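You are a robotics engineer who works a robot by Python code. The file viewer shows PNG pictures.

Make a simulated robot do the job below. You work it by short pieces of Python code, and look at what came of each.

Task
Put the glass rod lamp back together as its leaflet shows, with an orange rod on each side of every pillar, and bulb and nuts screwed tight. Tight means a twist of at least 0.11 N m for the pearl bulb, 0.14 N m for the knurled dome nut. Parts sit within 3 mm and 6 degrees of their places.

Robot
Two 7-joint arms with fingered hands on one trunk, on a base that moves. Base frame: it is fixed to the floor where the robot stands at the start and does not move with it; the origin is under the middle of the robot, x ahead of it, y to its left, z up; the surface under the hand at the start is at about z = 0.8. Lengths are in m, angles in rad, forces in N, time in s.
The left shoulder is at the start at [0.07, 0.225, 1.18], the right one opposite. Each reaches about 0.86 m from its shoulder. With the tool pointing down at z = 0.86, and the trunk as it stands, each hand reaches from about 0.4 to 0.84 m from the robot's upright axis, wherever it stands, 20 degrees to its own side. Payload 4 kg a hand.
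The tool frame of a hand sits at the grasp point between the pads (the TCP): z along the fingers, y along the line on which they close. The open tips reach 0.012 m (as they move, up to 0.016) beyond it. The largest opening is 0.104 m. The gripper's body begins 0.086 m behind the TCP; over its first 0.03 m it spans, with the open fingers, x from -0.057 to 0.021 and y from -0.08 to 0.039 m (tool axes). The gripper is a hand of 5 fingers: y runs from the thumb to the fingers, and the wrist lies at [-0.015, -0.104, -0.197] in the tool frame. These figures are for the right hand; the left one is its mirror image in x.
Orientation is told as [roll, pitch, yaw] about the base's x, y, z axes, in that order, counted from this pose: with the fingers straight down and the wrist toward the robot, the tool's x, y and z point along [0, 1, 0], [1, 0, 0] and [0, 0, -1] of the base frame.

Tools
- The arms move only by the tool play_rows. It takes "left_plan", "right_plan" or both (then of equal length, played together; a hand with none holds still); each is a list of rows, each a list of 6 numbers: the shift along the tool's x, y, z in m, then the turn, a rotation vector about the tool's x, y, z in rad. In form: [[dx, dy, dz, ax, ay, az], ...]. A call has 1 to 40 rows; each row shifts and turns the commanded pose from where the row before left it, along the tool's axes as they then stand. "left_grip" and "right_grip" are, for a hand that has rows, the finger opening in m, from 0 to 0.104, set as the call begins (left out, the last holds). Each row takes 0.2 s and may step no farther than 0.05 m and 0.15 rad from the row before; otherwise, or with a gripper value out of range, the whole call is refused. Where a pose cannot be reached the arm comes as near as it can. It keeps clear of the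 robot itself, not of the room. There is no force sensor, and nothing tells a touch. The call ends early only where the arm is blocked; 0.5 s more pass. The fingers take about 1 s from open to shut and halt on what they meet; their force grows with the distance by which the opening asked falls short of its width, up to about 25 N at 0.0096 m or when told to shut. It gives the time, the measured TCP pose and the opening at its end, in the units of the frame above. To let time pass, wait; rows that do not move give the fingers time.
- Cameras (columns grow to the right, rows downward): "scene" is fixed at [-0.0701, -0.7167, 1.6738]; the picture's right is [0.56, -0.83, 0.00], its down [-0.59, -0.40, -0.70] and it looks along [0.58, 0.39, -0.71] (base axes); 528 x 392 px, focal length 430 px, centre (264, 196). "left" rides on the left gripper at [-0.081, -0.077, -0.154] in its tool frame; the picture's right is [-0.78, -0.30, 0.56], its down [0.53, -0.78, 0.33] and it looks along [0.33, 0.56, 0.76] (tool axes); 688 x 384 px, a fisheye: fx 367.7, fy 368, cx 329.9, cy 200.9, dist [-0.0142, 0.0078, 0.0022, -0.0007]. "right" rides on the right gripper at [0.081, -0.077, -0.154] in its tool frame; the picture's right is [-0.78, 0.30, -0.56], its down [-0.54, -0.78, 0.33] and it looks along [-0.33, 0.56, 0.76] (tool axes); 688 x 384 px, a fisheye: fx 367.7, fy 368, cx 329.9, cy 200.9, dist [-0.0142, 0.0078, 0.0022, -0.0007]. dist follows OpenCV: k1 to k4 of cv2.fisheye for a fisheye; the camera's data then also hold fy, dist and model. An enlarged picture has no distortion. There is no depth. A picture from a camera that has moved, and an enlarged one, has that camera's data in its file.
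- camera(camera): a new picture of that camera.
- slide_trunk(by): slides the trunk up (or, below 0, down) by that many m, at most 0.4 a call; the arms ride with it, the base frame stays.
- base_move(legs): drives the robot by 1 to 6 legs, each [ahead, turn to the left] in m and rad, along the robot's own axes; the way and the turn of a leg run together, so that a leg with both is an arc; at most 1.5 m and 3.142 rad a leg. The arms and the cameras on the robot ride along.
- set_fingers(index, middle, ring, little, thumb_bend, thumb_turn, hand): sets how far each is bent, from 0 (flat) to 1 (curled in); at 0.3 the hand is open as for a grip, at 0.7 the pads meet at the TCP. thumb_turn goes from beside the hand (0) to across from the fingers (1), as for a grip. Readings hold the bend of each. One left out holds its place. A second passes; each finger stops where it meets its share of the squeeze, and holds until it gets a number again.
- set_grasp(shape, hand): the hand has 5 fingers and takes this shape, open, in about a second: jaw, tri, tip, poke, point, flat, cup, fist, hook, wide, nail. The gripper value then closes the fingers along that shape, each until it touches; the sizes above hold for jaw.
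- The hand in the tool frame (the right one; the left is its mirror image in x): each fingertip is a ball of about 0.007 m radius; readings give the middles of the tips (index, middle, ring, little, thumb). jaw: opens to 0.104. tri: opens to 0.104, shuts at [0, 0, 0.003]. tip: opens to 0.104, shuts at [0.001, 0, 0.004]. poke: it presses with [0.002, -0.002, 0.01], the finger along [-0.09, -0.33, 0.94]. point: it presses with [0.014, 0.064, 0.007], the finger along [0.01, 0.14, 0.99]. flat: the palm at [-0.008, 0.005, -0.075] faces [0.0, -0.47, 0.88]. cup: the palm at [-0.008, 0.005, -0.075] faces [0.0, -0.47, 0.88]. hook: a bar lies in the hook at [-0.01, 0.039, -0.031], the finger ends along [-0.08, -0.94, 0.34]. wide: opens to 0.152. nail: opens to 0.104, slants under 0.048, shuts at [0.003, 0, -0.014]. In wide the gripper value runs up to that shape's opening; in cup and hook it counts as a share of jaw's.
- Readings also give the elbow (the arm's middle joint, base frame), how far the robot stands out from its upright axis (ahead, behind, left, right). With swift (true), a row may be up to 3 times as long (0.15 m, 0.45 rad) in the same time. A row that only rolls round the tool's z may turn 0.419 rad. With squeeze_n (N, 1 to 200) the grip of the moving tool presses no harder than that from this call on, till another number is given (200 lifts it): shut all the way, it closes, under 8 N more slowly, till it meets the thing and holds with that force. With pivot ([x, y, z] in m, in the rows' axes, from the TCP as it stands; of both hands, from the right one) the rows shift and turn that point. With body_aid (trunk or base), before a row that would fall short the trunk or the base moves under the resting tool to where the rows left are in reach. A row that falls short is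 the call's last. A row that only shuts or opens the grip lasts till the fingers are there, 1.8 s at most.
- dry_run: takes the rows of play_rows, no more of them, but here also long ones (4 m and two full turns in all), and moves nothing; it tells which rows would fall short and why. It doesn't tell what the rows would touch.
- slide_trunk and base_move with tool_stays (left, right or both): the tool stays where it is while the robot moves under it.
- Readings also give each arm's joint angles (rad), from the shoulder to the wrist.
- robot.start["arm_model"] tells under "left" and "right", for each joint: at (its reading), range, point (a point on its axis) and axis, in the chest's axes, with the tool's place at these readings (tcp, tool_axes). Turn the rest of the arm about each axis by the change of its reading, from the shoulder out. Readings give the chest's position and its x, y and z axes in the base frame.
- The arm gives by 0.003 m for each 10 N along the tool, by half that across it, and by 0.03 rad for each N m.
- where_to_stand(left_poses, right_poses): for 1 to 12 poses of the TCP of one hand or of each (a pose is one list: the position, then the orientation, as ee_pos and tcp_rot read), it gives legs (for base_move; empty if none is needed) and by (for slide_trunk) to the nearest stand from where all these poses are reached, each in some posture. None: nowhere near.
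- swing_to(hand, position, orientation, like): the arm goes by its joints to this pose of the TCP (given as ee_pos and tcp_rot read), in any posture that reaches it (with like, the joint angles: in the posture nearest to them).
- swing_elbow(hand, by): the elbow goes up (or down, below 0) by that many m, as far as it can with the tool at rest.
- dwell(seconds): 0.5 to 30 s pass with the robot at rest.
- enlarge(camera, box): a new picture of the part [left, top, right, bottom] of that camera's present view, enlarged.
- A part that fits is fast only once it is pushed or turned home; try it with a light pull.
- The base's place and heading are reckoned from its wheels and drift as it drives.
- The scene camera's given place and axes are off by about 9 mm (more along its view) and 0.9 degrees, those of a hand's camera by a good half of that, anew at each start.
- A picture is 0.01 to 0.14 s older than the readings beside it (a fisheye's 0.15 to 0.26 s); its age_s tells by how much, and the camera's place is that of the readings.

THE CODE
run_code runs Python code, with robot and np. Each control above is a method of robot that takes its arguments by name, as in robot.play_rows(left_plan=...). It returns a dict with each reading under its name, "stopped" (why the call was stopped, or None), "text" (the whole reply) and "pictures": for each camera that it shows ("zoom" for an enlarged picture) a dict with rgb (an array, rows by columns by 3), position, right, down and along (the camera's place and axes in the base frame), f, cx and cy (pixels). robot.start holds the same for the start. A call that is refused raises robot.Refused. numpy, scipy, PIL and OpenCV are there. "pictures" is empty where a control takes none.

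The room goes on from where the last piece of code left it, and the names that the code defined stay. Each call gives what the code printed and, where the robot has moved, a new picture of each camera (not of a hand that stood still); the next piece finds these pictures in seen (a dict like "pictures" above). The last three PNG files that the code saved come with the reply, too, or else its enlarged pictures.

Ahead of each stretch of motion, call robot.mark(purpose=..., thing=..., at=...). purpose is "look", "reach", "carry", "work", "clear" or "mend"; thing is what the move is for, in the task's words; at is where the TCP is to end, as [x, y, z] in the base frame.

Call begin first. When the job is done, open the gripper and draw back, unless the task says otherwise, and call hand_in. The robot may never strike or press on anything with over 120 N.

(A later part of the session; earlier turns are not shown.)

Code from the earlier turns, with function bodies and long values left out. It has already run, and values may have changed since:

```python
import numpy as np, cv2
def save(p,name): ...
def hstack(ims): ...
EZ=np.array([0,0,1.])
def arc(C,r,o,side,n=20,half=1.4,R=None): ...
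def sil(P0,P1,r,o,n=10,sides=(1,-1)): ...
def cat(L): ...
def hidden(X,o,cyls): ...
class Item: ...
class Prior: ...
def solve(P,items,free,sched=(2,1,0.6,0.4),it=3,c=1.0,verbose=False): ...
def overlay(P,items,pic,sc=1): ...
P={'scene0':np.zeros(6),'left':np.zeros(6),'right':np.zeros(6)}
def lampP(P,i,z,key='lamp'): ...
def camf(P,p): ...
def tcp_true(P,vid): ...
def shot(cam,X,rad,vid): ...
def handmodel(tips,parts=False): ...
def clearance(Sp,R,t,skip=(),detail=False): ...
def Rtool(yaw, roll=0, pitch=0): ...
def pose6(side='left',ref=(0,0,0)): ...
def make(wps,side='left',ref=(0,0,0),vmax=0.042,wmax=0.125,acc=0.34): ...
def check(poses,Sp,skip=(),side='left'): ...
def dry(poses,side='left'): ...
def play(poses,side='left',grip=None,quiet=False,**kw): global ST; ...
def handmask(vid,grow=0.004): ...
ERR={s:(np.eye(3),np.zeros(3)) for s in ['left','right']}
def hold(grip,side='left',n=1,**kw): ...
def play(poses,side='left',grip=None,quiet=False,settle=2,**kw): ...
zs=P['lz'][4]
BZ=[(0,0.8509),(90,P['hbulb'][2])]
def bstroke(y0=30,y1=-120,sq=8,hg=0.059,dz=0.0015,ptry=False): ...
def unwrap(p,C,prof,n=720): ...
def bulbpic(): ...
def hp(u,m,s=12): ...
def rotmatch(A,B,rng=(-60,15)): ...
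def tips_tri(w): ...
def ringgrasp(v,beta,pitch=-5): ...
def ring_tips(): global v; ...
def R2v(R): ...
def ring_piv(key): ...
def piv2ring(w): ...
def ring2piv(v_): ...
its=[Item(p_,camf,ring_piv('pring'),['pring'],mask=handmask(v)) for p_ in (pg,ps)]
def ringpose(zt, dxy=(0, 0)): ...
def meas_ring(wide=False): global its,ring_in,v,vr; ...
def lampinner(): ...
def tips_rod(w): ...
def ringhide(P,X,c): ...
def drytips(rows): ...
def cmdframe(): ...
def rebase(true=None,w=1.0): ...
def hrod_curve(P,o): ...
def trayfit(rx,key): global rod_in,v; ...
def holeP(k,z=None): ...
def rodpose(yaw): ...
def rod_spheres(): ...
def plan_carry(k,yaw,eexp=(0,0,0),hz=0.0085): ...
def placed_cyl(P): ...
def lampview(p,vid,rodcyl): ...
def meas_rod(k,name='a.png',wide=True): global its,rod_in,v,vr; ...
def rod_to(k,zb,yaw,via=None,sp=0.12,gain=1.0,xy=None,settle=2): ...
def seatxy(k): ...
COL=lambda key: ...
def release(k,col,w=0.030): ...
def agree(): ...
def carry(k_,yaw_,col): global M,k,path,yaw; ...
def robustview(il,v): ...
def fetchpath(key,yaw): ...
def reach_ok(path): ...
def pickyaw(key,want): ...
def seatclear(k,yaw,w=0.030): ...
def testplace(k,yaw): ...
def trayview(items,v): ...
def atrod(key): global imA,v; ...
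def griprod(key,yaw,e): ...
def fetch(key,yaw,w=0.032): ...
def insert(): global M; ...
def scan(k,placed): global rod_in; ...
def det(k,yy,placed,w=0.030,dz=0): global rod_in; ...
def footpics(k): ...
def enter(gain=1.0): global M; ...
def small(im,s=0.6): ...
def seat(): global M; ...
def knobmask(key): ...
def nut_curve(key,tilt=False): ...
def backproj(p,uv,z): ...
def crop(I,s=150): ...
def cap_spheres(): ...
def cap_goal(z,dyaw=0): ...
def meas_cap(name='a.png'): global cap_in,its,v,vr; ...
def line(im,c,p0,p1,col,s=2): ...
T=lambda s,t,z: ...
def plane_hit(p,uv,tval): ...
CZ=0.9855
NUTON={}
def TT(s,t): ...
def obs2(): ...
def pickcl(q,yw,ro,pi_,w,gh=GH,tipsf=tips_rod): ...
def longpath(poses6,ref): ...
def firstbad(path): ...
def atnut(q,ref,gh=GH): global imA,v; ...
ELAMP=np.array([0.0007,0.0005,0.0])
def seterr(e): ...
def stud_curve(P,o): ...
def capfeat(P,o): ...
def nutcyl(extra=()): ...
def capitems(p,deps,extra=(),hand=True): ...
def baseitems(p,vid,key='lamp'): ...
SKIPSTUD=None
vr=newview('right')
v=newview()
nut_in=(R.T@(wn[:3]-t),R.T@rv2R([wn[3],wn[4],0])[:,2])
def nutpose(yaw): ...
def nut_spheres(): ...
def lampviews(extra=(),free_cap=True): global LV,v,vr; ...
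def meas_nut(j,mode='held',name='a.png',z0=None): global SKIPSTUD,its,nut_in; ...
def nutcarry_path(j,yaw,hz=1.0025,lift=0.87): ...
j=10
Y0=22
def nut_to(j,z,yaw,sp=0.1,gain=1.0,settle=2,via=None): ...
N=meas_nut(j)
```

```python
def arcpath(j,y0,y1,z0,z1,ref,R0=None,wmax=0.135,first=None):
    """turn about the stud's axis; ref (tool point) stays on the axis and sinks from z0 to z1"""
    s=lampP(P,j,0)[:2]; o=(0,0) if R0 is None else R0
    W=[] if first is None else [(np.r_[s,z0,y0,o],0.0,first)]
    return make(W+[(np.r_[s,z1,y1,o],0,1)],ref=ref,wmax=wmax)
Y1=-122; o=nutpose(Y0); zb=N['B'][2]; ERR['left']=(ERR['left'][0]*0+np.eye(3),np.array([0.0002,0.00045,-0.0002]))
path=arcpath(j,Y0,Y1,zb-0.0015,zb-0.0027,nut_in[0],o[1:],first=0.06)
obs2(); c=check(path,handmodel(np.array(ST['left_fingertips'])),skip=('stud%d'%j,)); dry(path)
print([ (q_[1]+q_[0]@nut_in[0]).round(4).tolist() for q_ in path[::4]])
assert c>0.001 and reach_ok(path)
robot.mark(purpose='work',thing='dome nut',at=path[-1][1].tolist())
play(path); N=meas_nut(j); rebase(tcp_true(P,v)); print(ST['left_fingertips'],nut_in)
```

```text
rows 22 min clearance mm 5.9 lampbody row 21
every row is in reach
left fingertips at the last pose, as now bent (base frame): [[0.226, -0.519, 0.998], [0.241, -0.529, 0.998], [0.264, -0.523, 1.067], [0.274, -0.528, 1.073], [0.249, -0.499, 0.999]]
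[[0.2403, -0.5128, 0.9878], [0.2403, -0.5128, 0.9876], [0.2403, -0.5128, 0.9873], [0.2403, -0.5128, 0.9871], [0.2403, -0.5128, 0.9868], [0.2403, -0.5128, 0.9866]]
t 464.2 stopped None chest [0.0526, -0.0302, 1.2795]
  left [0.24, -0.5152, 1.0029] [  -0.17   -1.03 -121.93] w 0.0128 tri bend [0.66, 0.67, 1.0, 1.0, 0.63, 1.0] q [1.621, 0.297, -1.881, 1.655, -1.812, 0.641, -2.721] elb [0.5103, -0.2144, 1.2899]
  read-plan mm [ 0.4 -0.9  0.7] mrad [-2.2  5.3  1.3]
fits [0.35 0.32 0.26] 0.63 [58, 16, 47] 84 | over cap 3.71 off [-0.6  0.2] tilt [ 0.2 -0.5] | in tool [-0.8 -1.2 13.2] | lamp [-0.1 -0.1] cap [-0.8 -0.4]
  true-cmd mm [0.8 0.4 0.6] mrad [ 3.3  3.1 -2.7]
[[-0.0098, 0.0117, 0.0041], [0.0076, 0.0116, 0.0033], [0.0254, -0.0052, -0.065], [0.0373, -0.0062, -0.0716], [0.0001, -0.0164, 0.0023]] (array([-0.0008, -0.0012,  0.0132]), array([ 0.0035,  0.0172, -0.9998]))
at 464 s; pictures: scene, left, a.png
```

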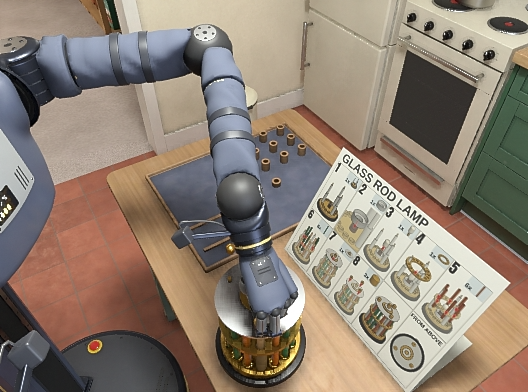

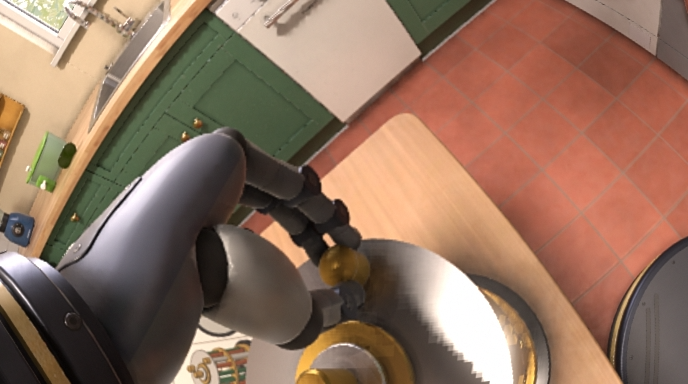

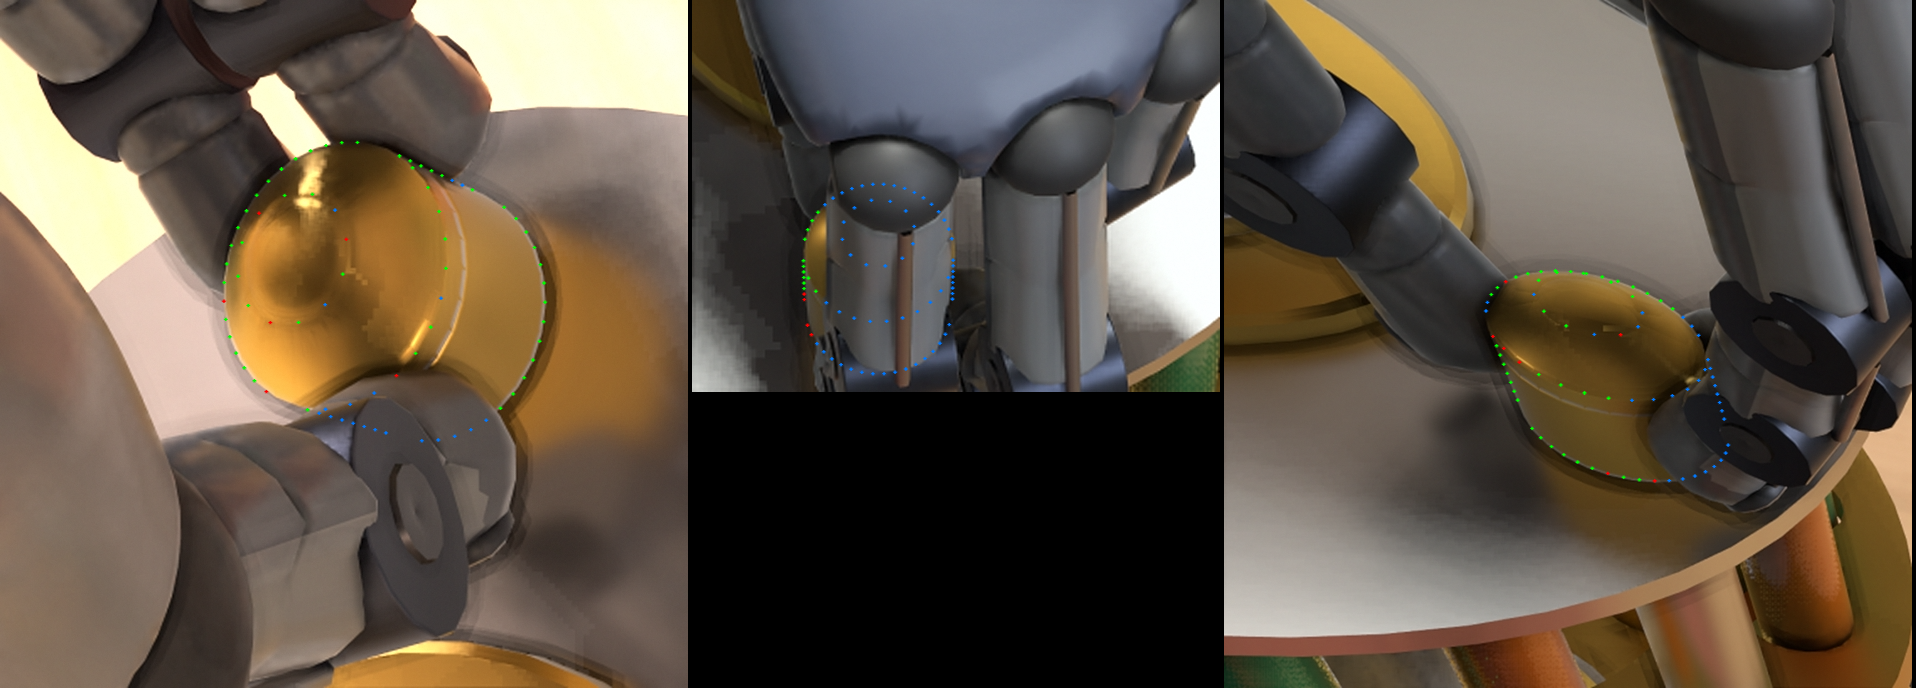

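```python
REFS=np.array([0,-0.0006,0.0036]); GS=0.0122; HIST={0:[],5:[],10:[]}
def open_meas(j,z0,name='a.png',w=0.029):
    global N
    hold(w,settle=0,quiet=True); NUTON.pop(j,None)
    N=meas_nut(j,'on',name=name,z0=z0); NUTON[j]=N['B'][2]; HIST[j].append(round(float(N['B'][2]-P['lcap'][2])*1e3,2)); return N['B'][2]
zb=open_meas(j,N['B'][2]); print(ST['left_fingertips'])
for I in its: print(I.pic['cam'],round(I.ppm,1),int(I.ok.sum()))
```

```text
fits [0.26 0.31 0.21] 0.76 [67, 25, 70] 109 | over cap 2.91 off [-0.1  0.1] tilt [-0.1  0.5] | in tool [-0.9 -1.  13.4] | lamp [-0.1 -0.1] cap [-0.9 -0.5]
[[-0.0088, 0.0218, 0.0036], [0.0077, 0.0221, 0.0042], [0.0255, -0.0071, -0.0579], [0.0367, -0.0078, -0.0632], [0.0003, -0.0228, 0.0029]]
left 12.0 67
scene 7.0 25
right 6.8 70
at 466 s; pictures: scene, left, a.png
```

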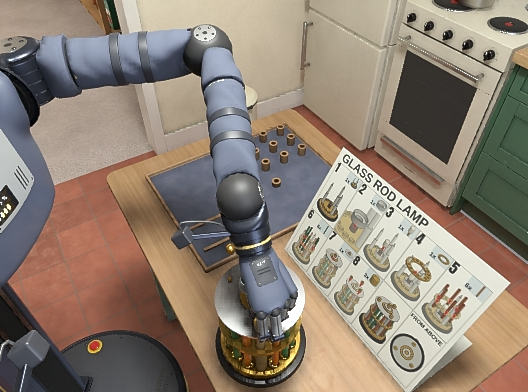

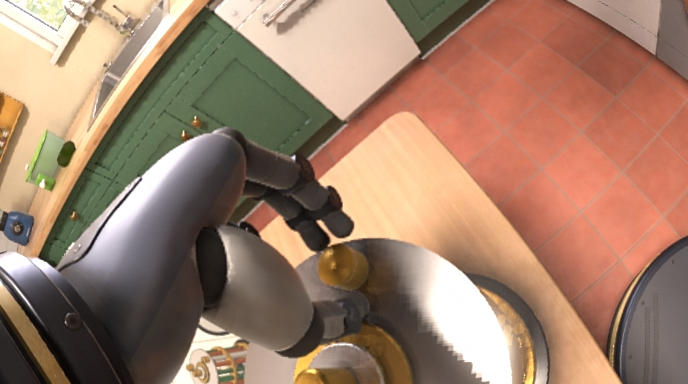

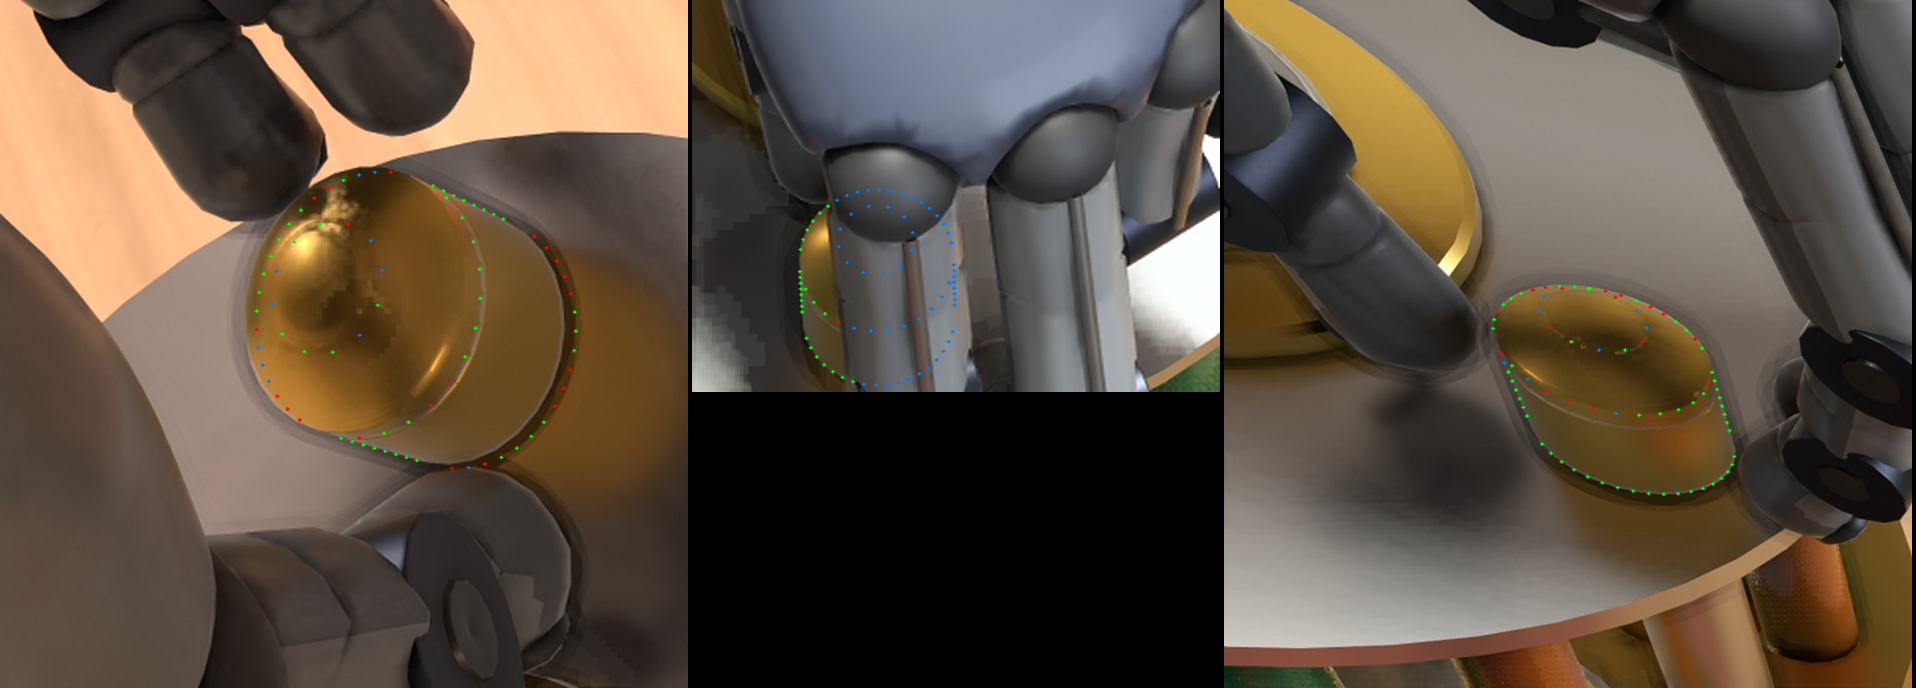

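```python
code='''
def nut_curve2(P,o):
    w=P['onut']; r,h1,r2,h2=P['nutd']; C=w[:3]
    return cat([sil(C+EZ*0.002,C+EZ*(h1-0.001),r,o,10),arc(C+EZ*0.0005,r,o,'near',28,1.35),arc(C+EZ*h1,r,o,'far',30,1.45)])
def nut_h(j,z0,name='a.png'):
    global its,SKIPSTUD,N
    SKIPSTUD=j; NUTON.pop(j,None); s=lampP(P,j,0)[:2]
    mv=lampviews([(*s,0.014,z0-0.002,z0+0.024)]); X=np.r_[s,z0+0.009]; pics=[]
    for cam_,vid_ in (('scene',v),('right',vr),('left',v)):
        try: pics.append(shot(cam_,X,0.028,vid_))
        except Exception: pass
    hm=handmask(v,0.001); oc=[(*P['lamp'][:2],0.012,CZ,CZ+0.037)]+[(*lampP(P,i,0)[:2],0.0125,CZ,NUTON[i]+0.023) for i in NUTON if i!=j]
    mk=lambda P,X,c:hm(P,X,c)&~hidden(X,c['position'],oc)
    its=[Item(p_,camf,nut_curve2,['onut'],mask=mk) for p_ in pics]; h0=np.r_[s,z0]; res={}
    pri=[Prior(lambda P:(P['onut']-h0)/[0.00002,0.00002,0.005],['onut'])]
    for I in its:
        best=None
        for dz in np.arange(-0.003,0.00201,0.0005):
            P['onut']=h0+[0,0,dz]; I.assoc(P,0.8)
            if I.ok.sum()<8: continue
            try: solve(P,[I]+pri,['onut'],sched=(0.6,0.4),it=2)
            except Exception: continue
            good=int((abs(I.res(P))<0.15*I.ppm).sum())
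            if best is None or good>best[0]: best=(good,P['onut'][2])
        if best: res[I.pic['cam']]=best
    use={c:b for c,b in res.items() if c!='left' and b[0]>=14} or res
    z=sum(b[0]**2*b[1] for b in use.values())/sum(b[0]**2 for b in use.values()); P['onut']=np.r_[s,z]; NUTON[j]=z
    for I in its: I.assoc(P,0.5)
    print('nut',j,'over cap %.2f'%((z-CZ)*1e3),{c:(b[0],round(float(b[1]-CZ)*1e3,2)) for c,b in res.items()},'fits',np.round(LV['m'],2),'lamp',(LV['shift']*1e3).round(1),'cap',((P['lcap'][:3]-[*P['lamp'][:2],CZ])*1e3).round(1))
    N=dict(z=z,im=hstack([overlay(P,its,p_) for p_ in pics]),fit=mv,res=res)
    if name: save(N['im'],name)
    return z
'''
open('/workdir/runs/start0/lib18.py','w').write(code); exec(compile(code,'/workdir/runs/start0/lib18.py','exec'))
zb=nut_h(j,zb); save(LV['im'](),'b.png')
```

```text
nut 10 over cap 2.73 {'scene': (10, 2.73), 'right': (65, 2.73), 'left': (46, 0.83)} fits [0.29 0.31 0.23] lamp [-0.1 -0.1] cap [-1.  -0.6  0.2]
at 466 s; pictures: a.png, b.png
```

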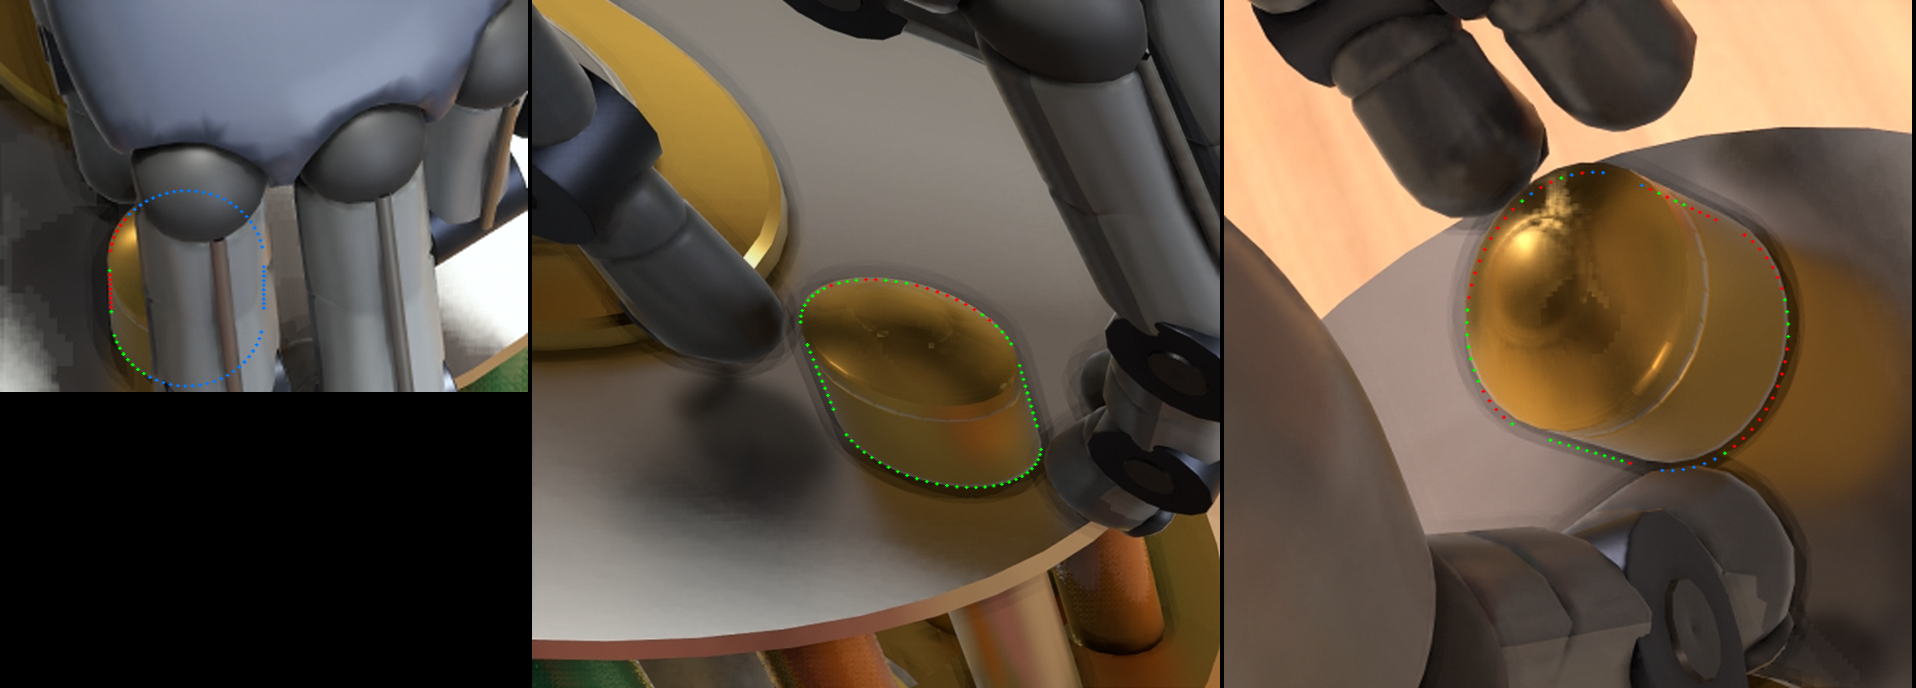

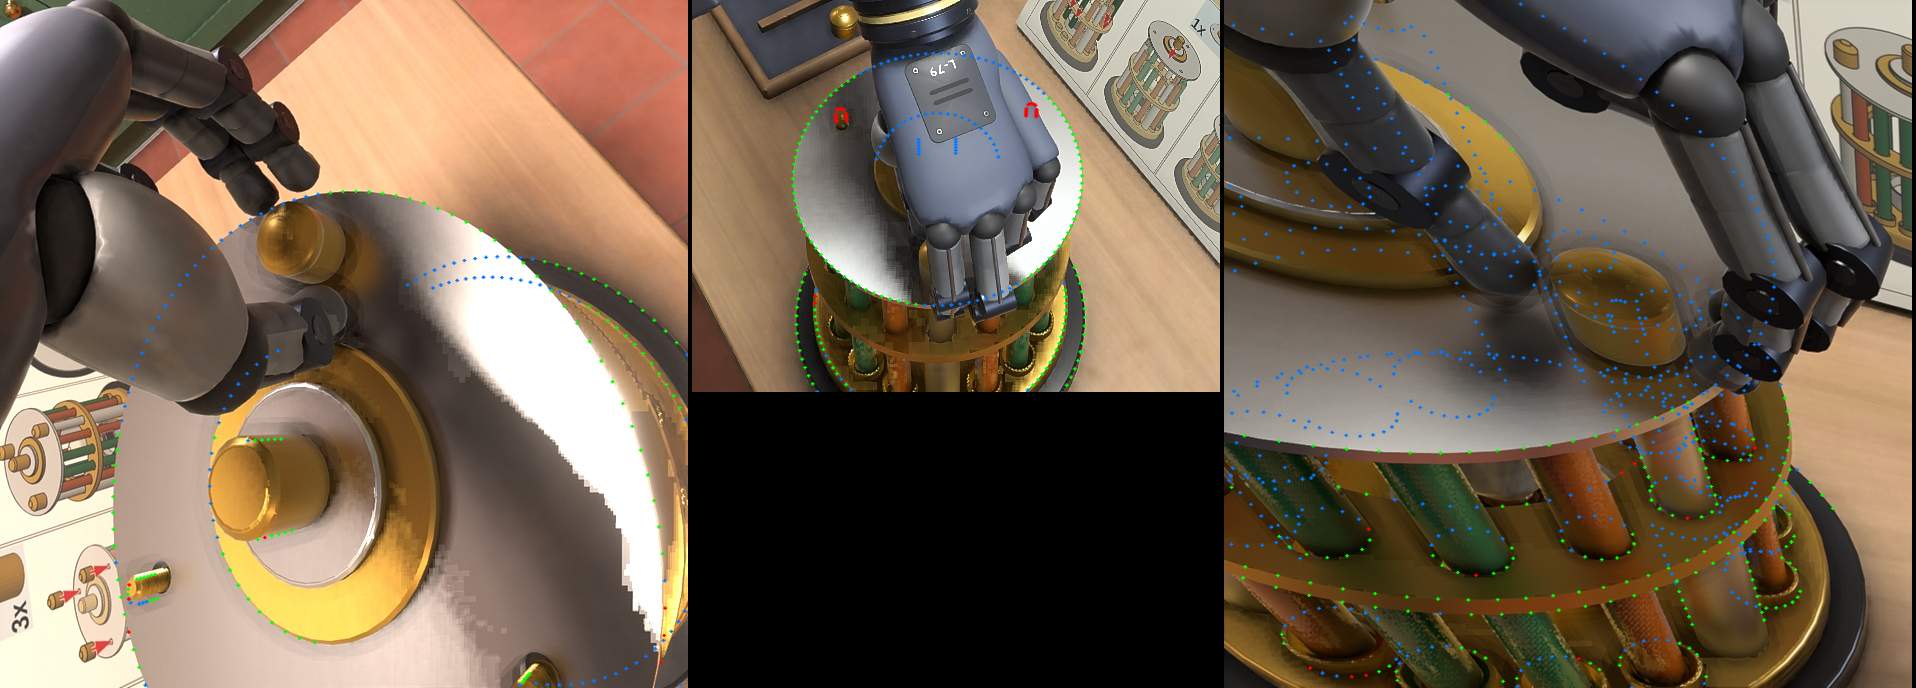

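```python
def cycle(j,zb,sq=10,y0=None,y1=None,adv=0.0005,name='a.png',reopen=True):
    y0=Y0 if y0 is None else y0; y1=Y1 if y1 is None else y1
    seterr(ELAMP); p=pose6(ref=REFS); zg=max(zb,CZ)+GS; s=lampP(P,j,0)[:2]; obs2()
    path=make([((*s,zg,y0,0,0),0,1)],ref=REFS,wmax=0.14)
    c=min(clearance(handmodel(tips_rod(0.029)),*q_,skip=('stud%d'%j,))[0] for q_ in path[2:]); assert c>0.0003 and reach_ok(path),c
    play(path,settle=0,quiet=True); assert not ST.get('stopped')
    hold(0.0,squeeze_n=sq,settle=0,quiet=True); t0=np.array(ST['left_fingertips'])
    path=make([((*s,zg-adv,y1,0,0),0,1)],ref=REFS,wmax=0.135)
    play(path,settle=0,quiet=True); assert not ST.get('stopped'); t1=np.array(ST['left_fingertips'])
    print('tips x (index, middle, thumb) mm',(t0[[0,1,4],0]*1e3).round(1),'->',(t1[[0,1,4],0]*1e3).round(1),'y',(t1[[0,1,4],1]*1e3).round(1),'yaw read',round(np.degrees(ST['left_tcp_rot'][2]),1),'clock',ST['clock'])
    if not reopen: return zb
    hold(0.029,settle=0,quiet=True); z=nut_h(j,zb,name=None); HIST[j].append(round(float(z-CZ)*1e3,2)); save(small(N['im']),name); return z
HIST[j]=[2.73]
zb=cycle(j,zb+0.0005); print(HIST)
```

```text
Traceback (most recent call last):
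  File "code176", line 14, in <module>
    zb=cycle(j,zb+0.0005); print(HIST)
  File "code176", line 5, in cycle
    c=min(clearance(handmodel(tips_rod(0.029)),*q_,skip=('stud%d'%j,))[0] for q_ in path[2:]); assert c>0.0003 and reach_ok(path),c
                                                                                                      ^^^^^^^^^^^^^^^^^^^^^^^^^^^
AssertionError: 1.257859169090901e-05
at 466 s; pictures: scene
```

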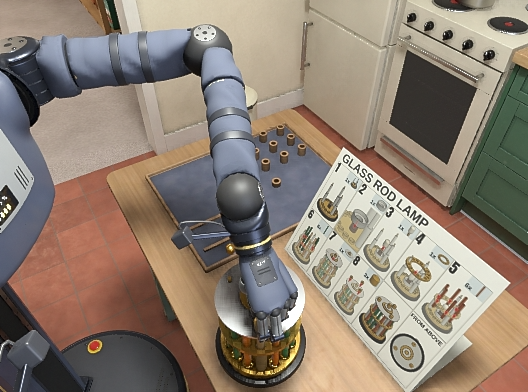

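```python
obs2(); s=lampP(P,j,0)[:2]; print(pose6(ref=REFS))
for zg in (CZ+0.0122+0.003,CZ+0.0122,CZ+0.0135):
    for yy in (-122,-100,-60,-20,22,35):
        R=Rtool(yy); t=np.r_[s,zg]-R@REFS
        print(round(zg-CZ,4),yy,[(a_,float(b_),c_) for a_,b_,c_ in clearance(handmodel(tips_rod(0.029)),R,t,skip=('stud%d'%j,'floor'),detail=True)[:2]])
```

```text
[   0.2405   -0.5131    0.9983 -122.0661    0.        0.7103]
0.0152 -122 [('lampbody', 7.0, [0.0, -22.0, 3.0]), ('knob', 17.0, [-0.0, -31.0, -20.0])]
0.0152 -100 [('lampbody', 7.8, [8.0, 22.0, 4.0]), ('knob', 27.0, [-0.0, -31.0, -20.0])]
0.0152 -60 [('lampbody', 7.8, [-8.0, 22.0, 4.0]), ('knob', 25.5, [39.0, 4.0, -48.0])]
0.0152 -20 [('lampbody', 7.2, [8.0, 22.0, 4.0]), ('knob', 15.6, [28.0, 28.0, -38.0])]
0.0152 22 [('knob', -0.1, [9.0, 43.0, -21.0]), ('lampbody', 3.5, [8.0, 22.0, 4.0])]
0.0152 35 [('knob', 2.6, [9.0, 43.0, -21.0]), ('lampbody', 4.6, [8.0, 22.0, 4.0])]
0.0122 -122 [('lampbody', 4.8, [8.0, 22.0, 4.0]), ('knob', 16.8, [-1.0, -33.0, -26.0])]
0.0122 -100 [('lampbody', 4.8, [8.0, 22.0, 4.0]), ('knob', 26.9, [-0.0, -31.0, -20.0])]
0.0122 -60 [('lampbody', 4.8, [-8.0, 22.0, 4.0]), ('knob', 22.9, [39.0, 4.0, -48.0])]
0.0122 -20 [('lampbody', 4.8, [-8.0, 22.0, 4.0]), ('knob', 13.2, [28.0, 28.0, -38.0])]
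0.0122 22 [('knob', -0.9, [9.0, 43.0, -21.0]), ('lampbody', 1.0, [8.0, 22.0, 4.0])]
0.0122 35 [('knob', 2.0, [9.0, 43.0, -21.0]), ('lampbody', 2.4, [8.0, 22.0, 4.0])]
0.0135 -122 [('lampbody', 5.8, [0.0, -22.0, 3.0]), ('knob', 17.0, [-0.0, -31.0, -20.0])]
0.0135 -100 [('lampbody', 6.1, [8.0, 22.0, 4.0]), ('knob', 26.9, [-0.0, -31.0, -20.0])]
0.0135 -60 [('lampbody', 6.1, [-8.0, 22.0, 4.0]), ('knob', 24.0, [39.0, 4.0, -48.0])]
0.0135 -20 [('lampbody', 6.1, [-8.0, 22.0, 4.0]), ('knob', 14.2, [28.0, 28.0, -38.0])]
0.0135 22 [('knob', -0.7, [9.0, 43.0, -21.0]), ('lampbody', 2.0, [8.0, 22.0, 4.0])]
0.0135 35 [('knob', 2.1, [9.0, 43.0, -21.0]), ('lampbody', 3.3, [8.0, 22.0, 4.0])]
at 466 s; pictures: none, as the robot has not moved
```

```python
for yy in (6,3,0,-3,-6):
    R=Rtool(yy); t=np.r_[s,CZ+GS]-R@REFS; print(yy,[(a_,float(b_)) for a_,b_,c_ in clearance(handmodel(tips_rod(0.029)),R,t,skip=('stud%d'%j,'floor'),detail=True)[:2]])
Y0,Y1=-2,-128
zb=cycle(j,zb+0.0005); print(HIST)
```

```text
6 [('lampbody', 1.0), ('knob', 4.9)]
3 [('lampbody', 1.2), ('knob', 6.8)]
0 [('lampbody', 1.5), ('knob', 8.8)]
-3 [('lampbody', 1.9), ('knob', 10.9)]
-6 [('lampbody', 2.3), ('knob', 12.0)]
tips x (index, middle, thumb) mm [-9.1  9.1  0.4] -> [-8.   8.9 -0.6] y [ 13.5  11.9 -16.3] yaw read -127.7 clock 475.3
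nut 10 over cap 2.78 {'right': (64, 2.78), 'left': (47, 0.42)} fits [0.25 0.3  0.23] lamp [-0.1 -0. ] cap [-0.9 -0.6  0.3]
{0: [], 5: [], 10: [2.73, 2.78]}
at 477 s; pictures: scene, left, a.png
```

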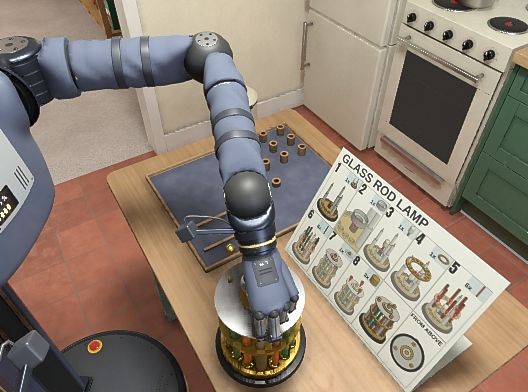

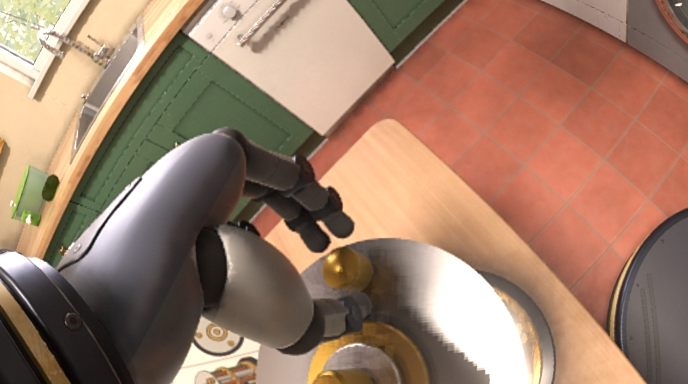

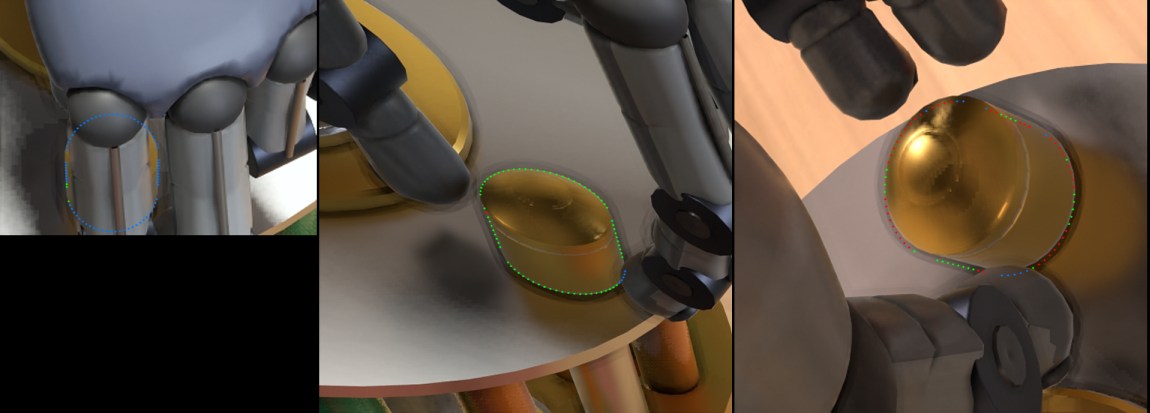

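```python
import linecache
print([(a_,round((z-zs)*1000,2)) for a_,z in BZ])
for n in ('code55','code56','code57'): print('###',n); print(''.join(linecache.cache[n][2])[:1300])
from PIL import Image
im=np.array(Image.open('/workdir/runs/start0/leaf.png').convert('RGB')); print(im.shape); save(im,'a.png')
```

```text
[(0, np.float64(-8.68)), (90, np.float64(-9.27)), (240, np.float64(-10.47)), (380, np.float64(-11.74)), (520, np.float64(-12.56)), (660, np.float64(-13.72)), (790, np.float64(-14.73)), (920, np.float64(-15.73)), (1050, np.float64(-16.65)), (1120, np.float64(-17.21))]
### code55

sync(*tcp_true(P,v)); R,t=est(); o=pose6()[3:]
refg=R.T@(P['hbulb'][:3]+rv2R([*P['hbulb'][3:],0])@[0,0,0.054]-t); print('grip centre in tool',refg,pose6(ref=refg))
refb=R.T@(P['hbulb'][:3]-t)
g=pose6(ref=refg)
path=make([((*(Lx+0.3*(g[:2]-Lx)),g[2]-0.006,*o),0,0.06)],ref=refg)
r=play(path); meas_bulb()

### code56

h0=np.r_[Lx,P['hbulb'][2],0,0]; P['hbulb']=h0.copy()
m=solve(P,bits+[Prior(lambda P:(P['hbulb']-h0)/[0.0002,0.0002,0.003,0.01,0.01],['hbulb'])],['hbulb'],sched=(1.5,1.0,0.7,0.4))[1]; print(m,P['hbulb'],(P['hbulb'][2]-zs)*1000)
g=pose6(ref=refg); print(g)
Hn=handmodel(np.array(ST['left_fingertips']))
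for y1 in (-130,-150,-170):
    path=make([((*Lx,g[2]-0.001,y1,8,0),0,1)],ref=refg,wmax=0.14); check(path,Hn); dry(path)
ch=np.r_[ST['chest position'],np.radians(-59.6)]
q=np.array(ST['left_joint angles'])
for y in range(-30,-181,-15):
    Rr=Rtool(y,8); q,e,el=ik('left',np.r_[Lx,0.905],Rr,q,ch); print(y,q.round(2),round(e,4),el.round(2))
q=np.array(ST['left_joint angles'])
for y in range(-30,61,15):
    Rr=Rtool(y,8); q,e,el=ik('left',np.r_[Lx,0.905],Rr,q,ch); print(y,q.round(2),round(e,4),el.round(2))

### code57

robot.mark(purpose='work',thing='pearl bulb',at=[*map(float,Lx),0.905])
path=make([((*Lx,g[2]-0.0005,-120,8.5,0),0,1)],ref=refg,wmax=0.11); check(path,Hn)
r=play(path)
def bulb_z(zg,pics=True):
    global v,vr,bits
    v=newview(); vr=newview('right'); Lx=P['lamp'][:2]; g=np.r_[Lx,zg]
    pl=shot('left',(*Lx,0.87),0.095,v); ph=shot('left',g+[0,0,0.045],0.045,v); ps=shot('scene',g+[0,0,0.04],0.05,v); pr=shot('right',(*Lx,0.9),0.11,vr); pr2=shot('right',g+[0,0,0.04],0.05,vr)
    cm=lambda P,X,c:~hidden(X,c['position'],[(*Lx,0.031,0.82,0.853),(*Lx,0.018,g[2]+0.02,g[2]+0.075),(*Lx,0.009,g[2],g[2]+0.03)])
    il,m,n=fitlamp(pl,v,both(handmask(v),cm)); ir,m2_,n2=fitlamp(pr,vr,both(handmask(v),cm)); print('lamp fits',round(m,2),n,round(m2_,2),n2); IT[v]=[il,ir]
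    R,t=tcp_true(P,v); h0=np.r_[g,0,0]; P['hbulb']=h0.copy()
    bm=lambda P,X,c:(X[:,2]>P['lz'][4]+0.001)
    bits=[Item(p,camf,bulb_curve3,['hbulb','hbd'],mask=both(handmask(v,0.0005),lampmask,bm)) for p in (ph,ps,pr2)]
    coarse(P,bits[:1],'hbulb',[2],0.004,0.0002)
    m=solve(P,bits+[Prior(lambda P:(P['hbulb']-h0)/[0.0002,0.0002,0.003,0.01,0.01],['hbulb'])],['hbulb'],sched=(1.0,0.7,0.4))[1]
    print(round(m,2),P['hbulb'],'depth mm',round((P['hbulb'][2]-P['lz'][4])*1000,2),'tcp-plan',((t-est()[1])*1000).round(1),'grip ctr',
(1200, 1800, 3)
at 477 s; pictures: a.png
```

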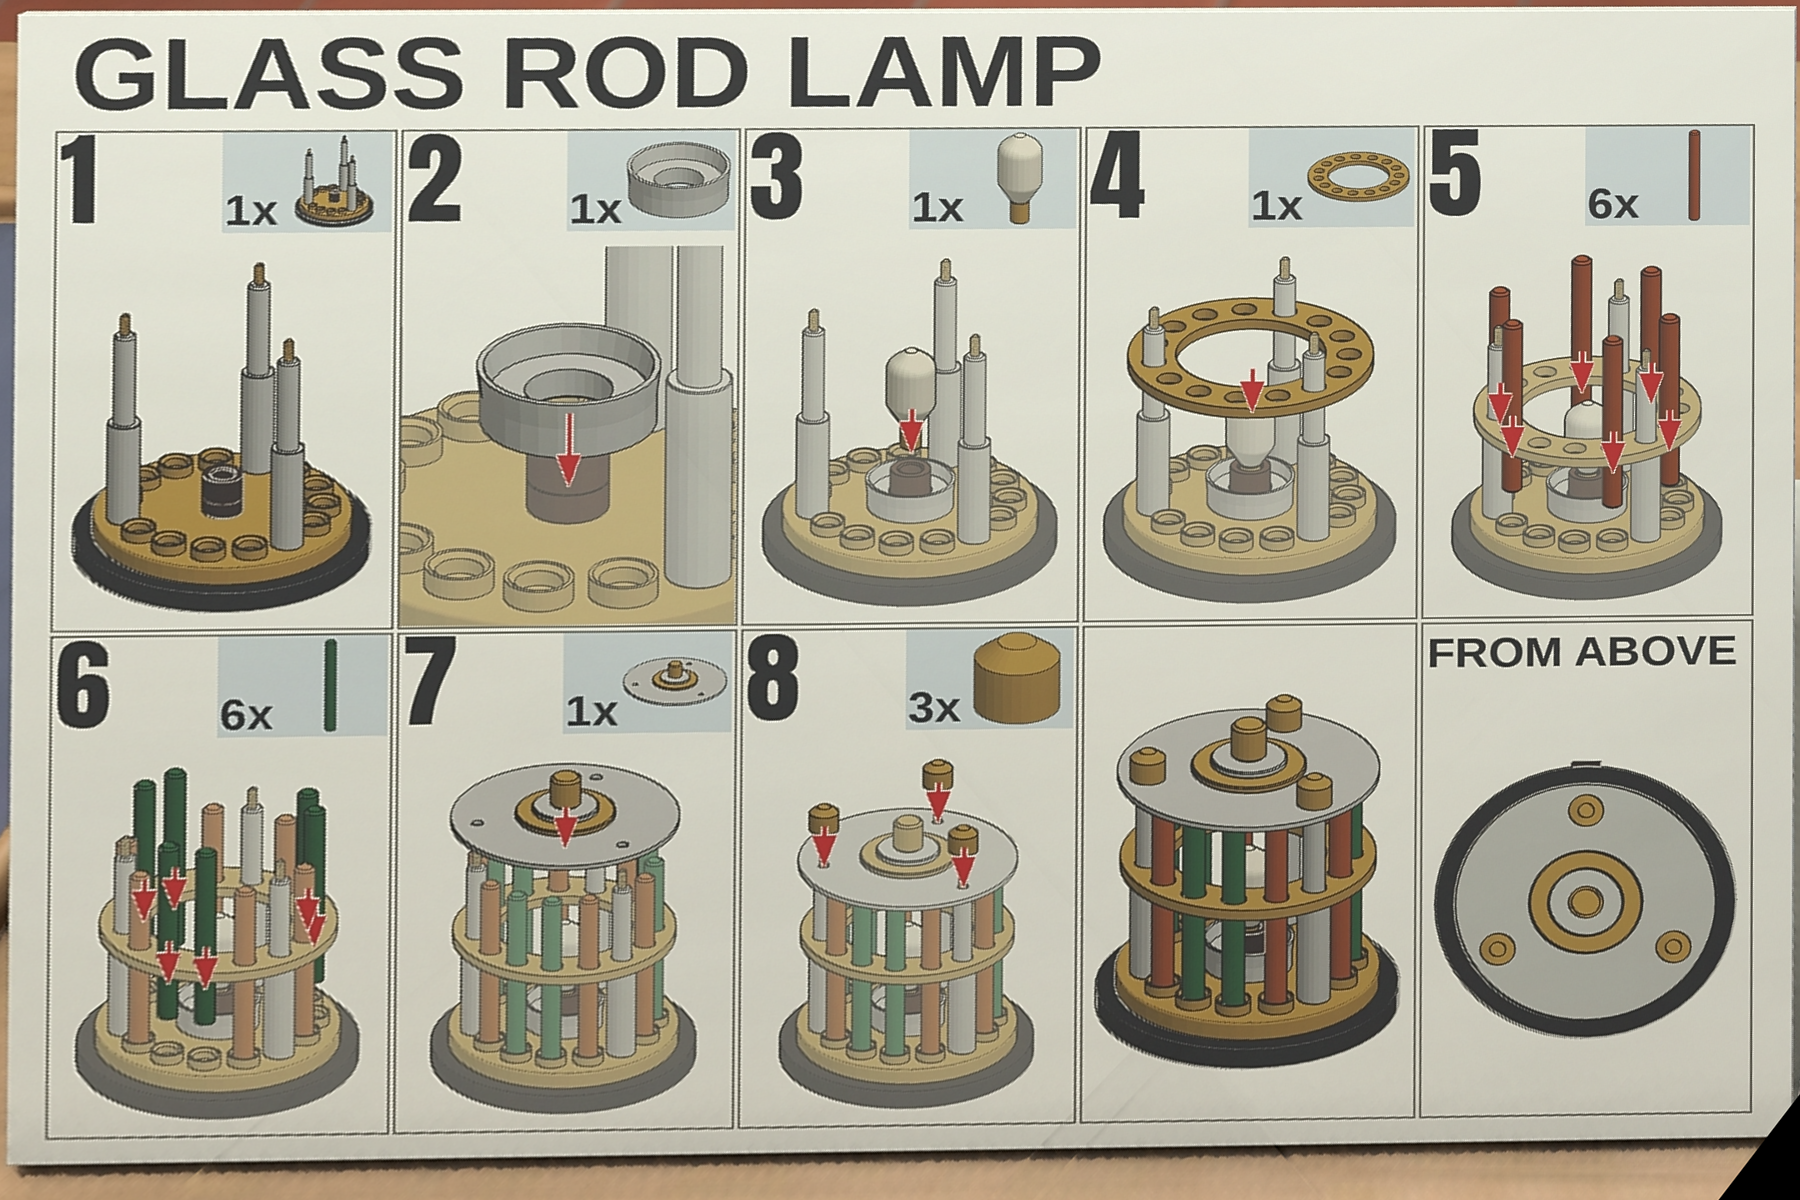

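```python
def cycle(j,zb,sq=10,y0=None,y1=None,adv=0.0005,push=0.0,name='a.png',reopen=True,gs=GS,watch=False):
    y0=Y0 if y0 is None else y0; y1=Y1 if y1 is None else y1
    seterr(ELAMP); p=pose6(ref=REFS); zg=max(zb,CZ)+gs; s=lampP(P,j,0)[:2]; obs2()
    path=make([((*s,zg,y0,0,0),0,1)],ref=REFS,wmax=0.14)
    c=min(clearance(handmodel(tips_rod(0.029)),*q_,skip=('stud%d'%j,))[0] for q_ in path[2:]); assert c>0.0003 and reach_ok(path),c
    play(path,settle=0,quiet=True); assert not ST.get('stopped')
    hold(0.0,squeeze_n=sq,settle=0,quiet=True); t0=np.array(ST['left_fingertips'])
    W=[((*s,zg-push,y0-12,0,0),0.002,1)] if push else []
    path=make(W+[((*s,zg-push-adv,y1,0,0),0,1)],ref=REFS,wmax=0.135)
    play(path,settle=2 if watch else 0,quiet=True); assert not ST.get('stopped'); t1=np.array(ST['left_fingertips'])
    print('tips x (index, middle, thumb) mm',(t0[[0,1,4],0]*1e3).round(1),'->',(t1[[0,1,4],0]*1e3).round(1),'y',(t1[[0,1,4],1]*1e3).round(1),'z',(t1[[0,1,4],2]*1e3).round(1),'yaw read',round(np.degrees(ST['left_tcp_rot'][2]),1),'clock',ST['clock'])
    if watch: nut_h(j,zb,name=None); rebase(tcp_true(P,v)); save(small(N['im']),'b.png')
    if not reopen: return zb
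    hold(0.029,settle=0,quiet=True); z=nut_h(j,zb,name=None); HIST[j].append(round(float(z-CZ)*1e3,2)); save(small(N['im']),name); return z
Y0=1
zb=cycle(j,zb+0.0005,sq=14,push=0.002,adv=0.001,gs=0.0127,watch=True); print(HIST)
```

```text
tips x (index, middle, thumb) mm [-8.9  9.  -0.4] -> [-8.9  9.  -0.5] y [ 11.1  11.8 -16.1] z [4.  4.6 3.4] yaw read -127.9 clock 487.4
nut 10 over cap 2.41 {'right': (38, 2.41), 'left': (32, 0.32)} fits [0.35 0.31 0.2 ] lamp [-0.1 -0.1] cap [-1.  -0.6  0.4]
  true-cmd mm [-0.1  1.6  0.3] mrad [ 0.3 -2.  -6.5]
nut 10 over cap 2.37 {'right': (59, 2.37), 'left': (70, 2.73)} fits [0.36 0.31 0.24] lamp [-0.1 -0.1] cap [-0.6 -0.4  0.1]
{0: [], 5: [], 10: [2.73, 2.78, 2.37]}
at 489 s; pictures: scene, left, b.png, a.png
```

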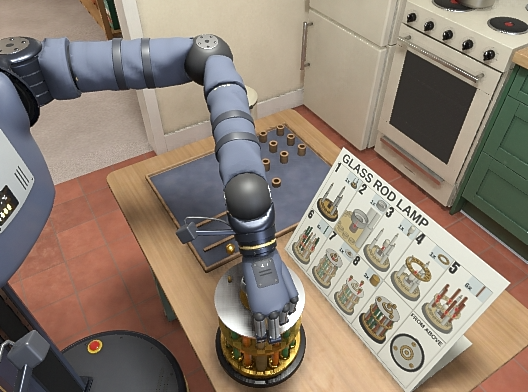

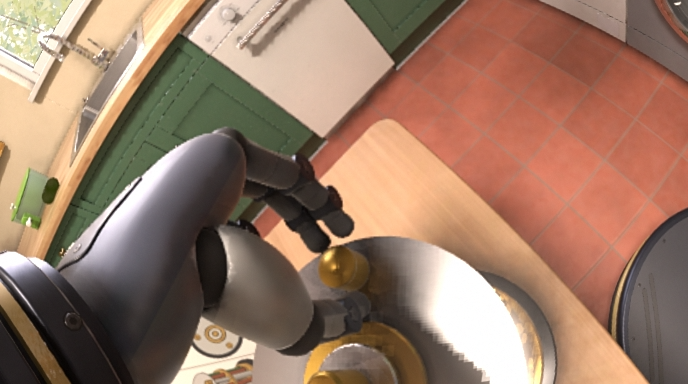

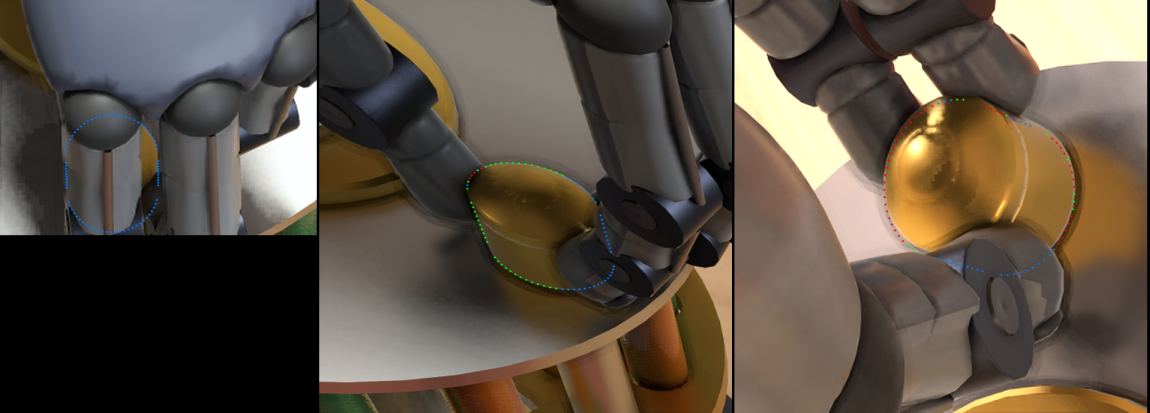

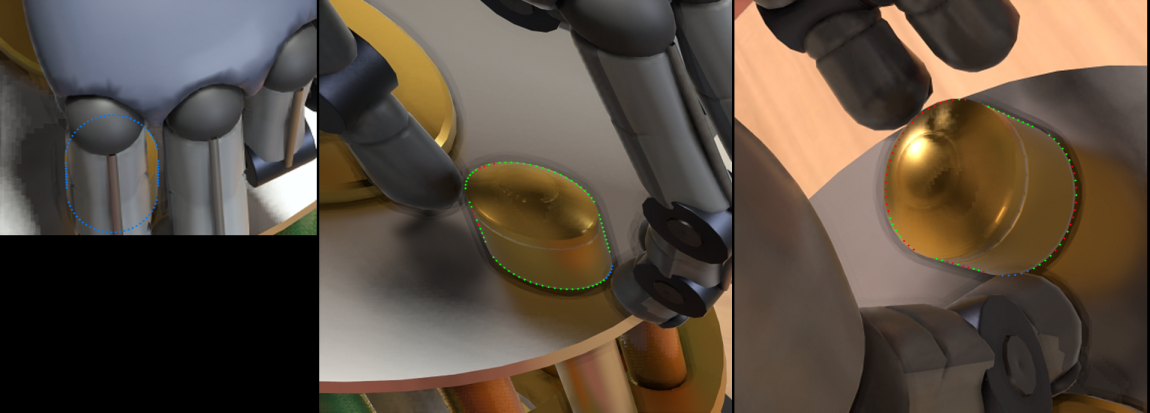

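```python
zb=cycle(j,zb,sq=12,adv=0.001); print(HIST)
```

```text
tips x (index, middle, thumb) mm [-9.   7.9  0.4] -> [-9.   8.2  0.2] y [ 10.7  11.6 -17.3] z [3.8 3.1 3.1] yaw read -128.0 clock 498.6
nut 10 over cap 2.28 {'scene': (5, 1.14), 'right': (57, 2.28), 'left': (68, 2.23)} fits [0.18 0.3  0.24] lamp [-0.1 -0.1] cap [-0.6 -0.4 -0. ]
{0: [], 5: [], 10: [2.73, 2.78, 2.37, 2.28]}
at 500 s; pictures: scene, a.png
```

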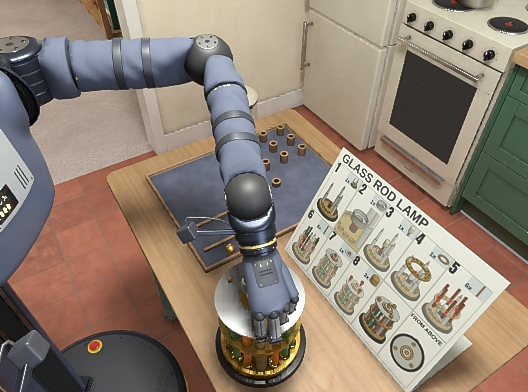

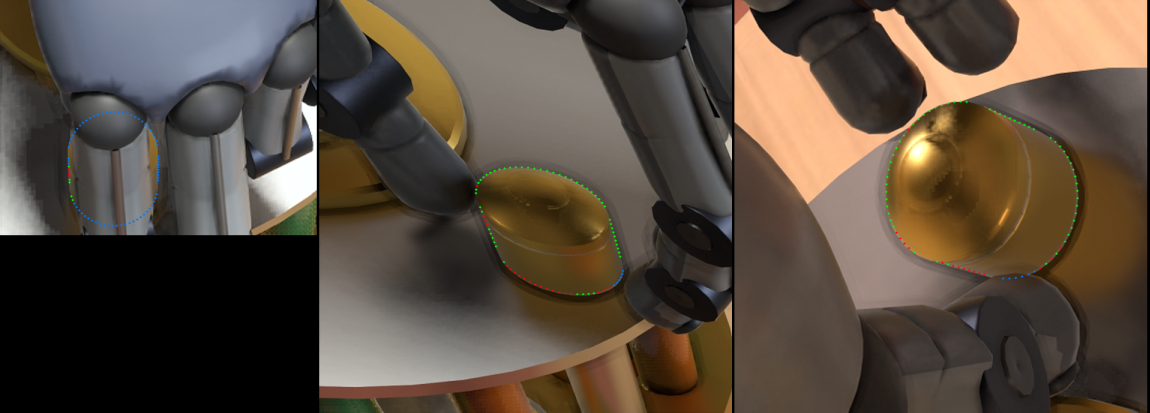

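```python
def nut_curve2(P,o):
    w=P['onut']; r,h1,r2,h2=P['nutd']; C=w[:3]; X,T=arc(C+EZ*h1,r,o,'far',36,1.5); keep=np.r_[0:10,26:36]
    return cat([sil(C+EZ*0.002,C+EZ*(h1-0.001),r,o,10),arc(C+EZ*0.0005,r,o,'near',40,1.35),(X[keep],T[keep])])
zb=nut_h(j,zb,name=None); HIST[j][-1]=round((zb-CZ)*1e3,2)
for i in range(3):
    z1=cycle(j,zb,sq=12,adv=0.0005); d_=zb-z1; zb=z1
    if d_<0.0001 or np.linalg.norm(LV['shift'])>0.001: break
print(HIST)
```

```text
nut 10 over cap 1.79 {'scene': (6, 1.05), 'right': (58, 1.79), 'left': (70, 2.1)} fits [0.21 0.29 0.26] lamp [-0.1 -0.1] cap [-0.6 -0.3 -0.1]
tips x (index, middle, thumb) mm [-8.5  8.6  0.4] -> [-9.2  9.   0.7] y [ 12.2  11.3 -17.5] z [3.7 3.5 3.4] yaw read -128.1 clock 509.8
nut 10 over cap 1.40 {'right': (58, 1.4), 'left': (65, 2.01)} fits [0.22 0.31 0.24] lamp [-0.1 -0.1] cap [-0.6 -0.3 -0.1]
tips x (index, middle, thumb) mm [-8.7  7.9  0.1] -> [-9.5  9.1  1.7] y [ 10.4  11.  -17.4] z [4.3 5.6 2.7] yaw read -128.3 clock 521.0
nut 10 over cap 1.18 {'scene': (8, 0.8), 'right': (54, 1.18), 'left': (78, 1.38)} fits [0.22 0.3  0.23] lamp [-0.1 -0. ] cap [-0.6 -0.3 -0.1]
tips x (index, middle, thumb) mm [-9.1  8.   0. ] -> [-9.1  8.4  0. ] y [ 13.4  12.1 -16.9] z [3.7 3.5 3.1] yaw read -127.8 clock 532.4
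nut 10 over cap 0.77 {'right': (52, 0.77), 'left': (66, 1.06)} fits [0.19 0.28 0.24] lamp [-0.  -0.1] cap [-0.5 -0.4 -0.1]
{0: [], 5: [], 10: [2.73, 2.78, 2.37, np.float64(1.79), 1.4, 1.18, 0.77]}
at 534 s; pictures: scene, a.png
```

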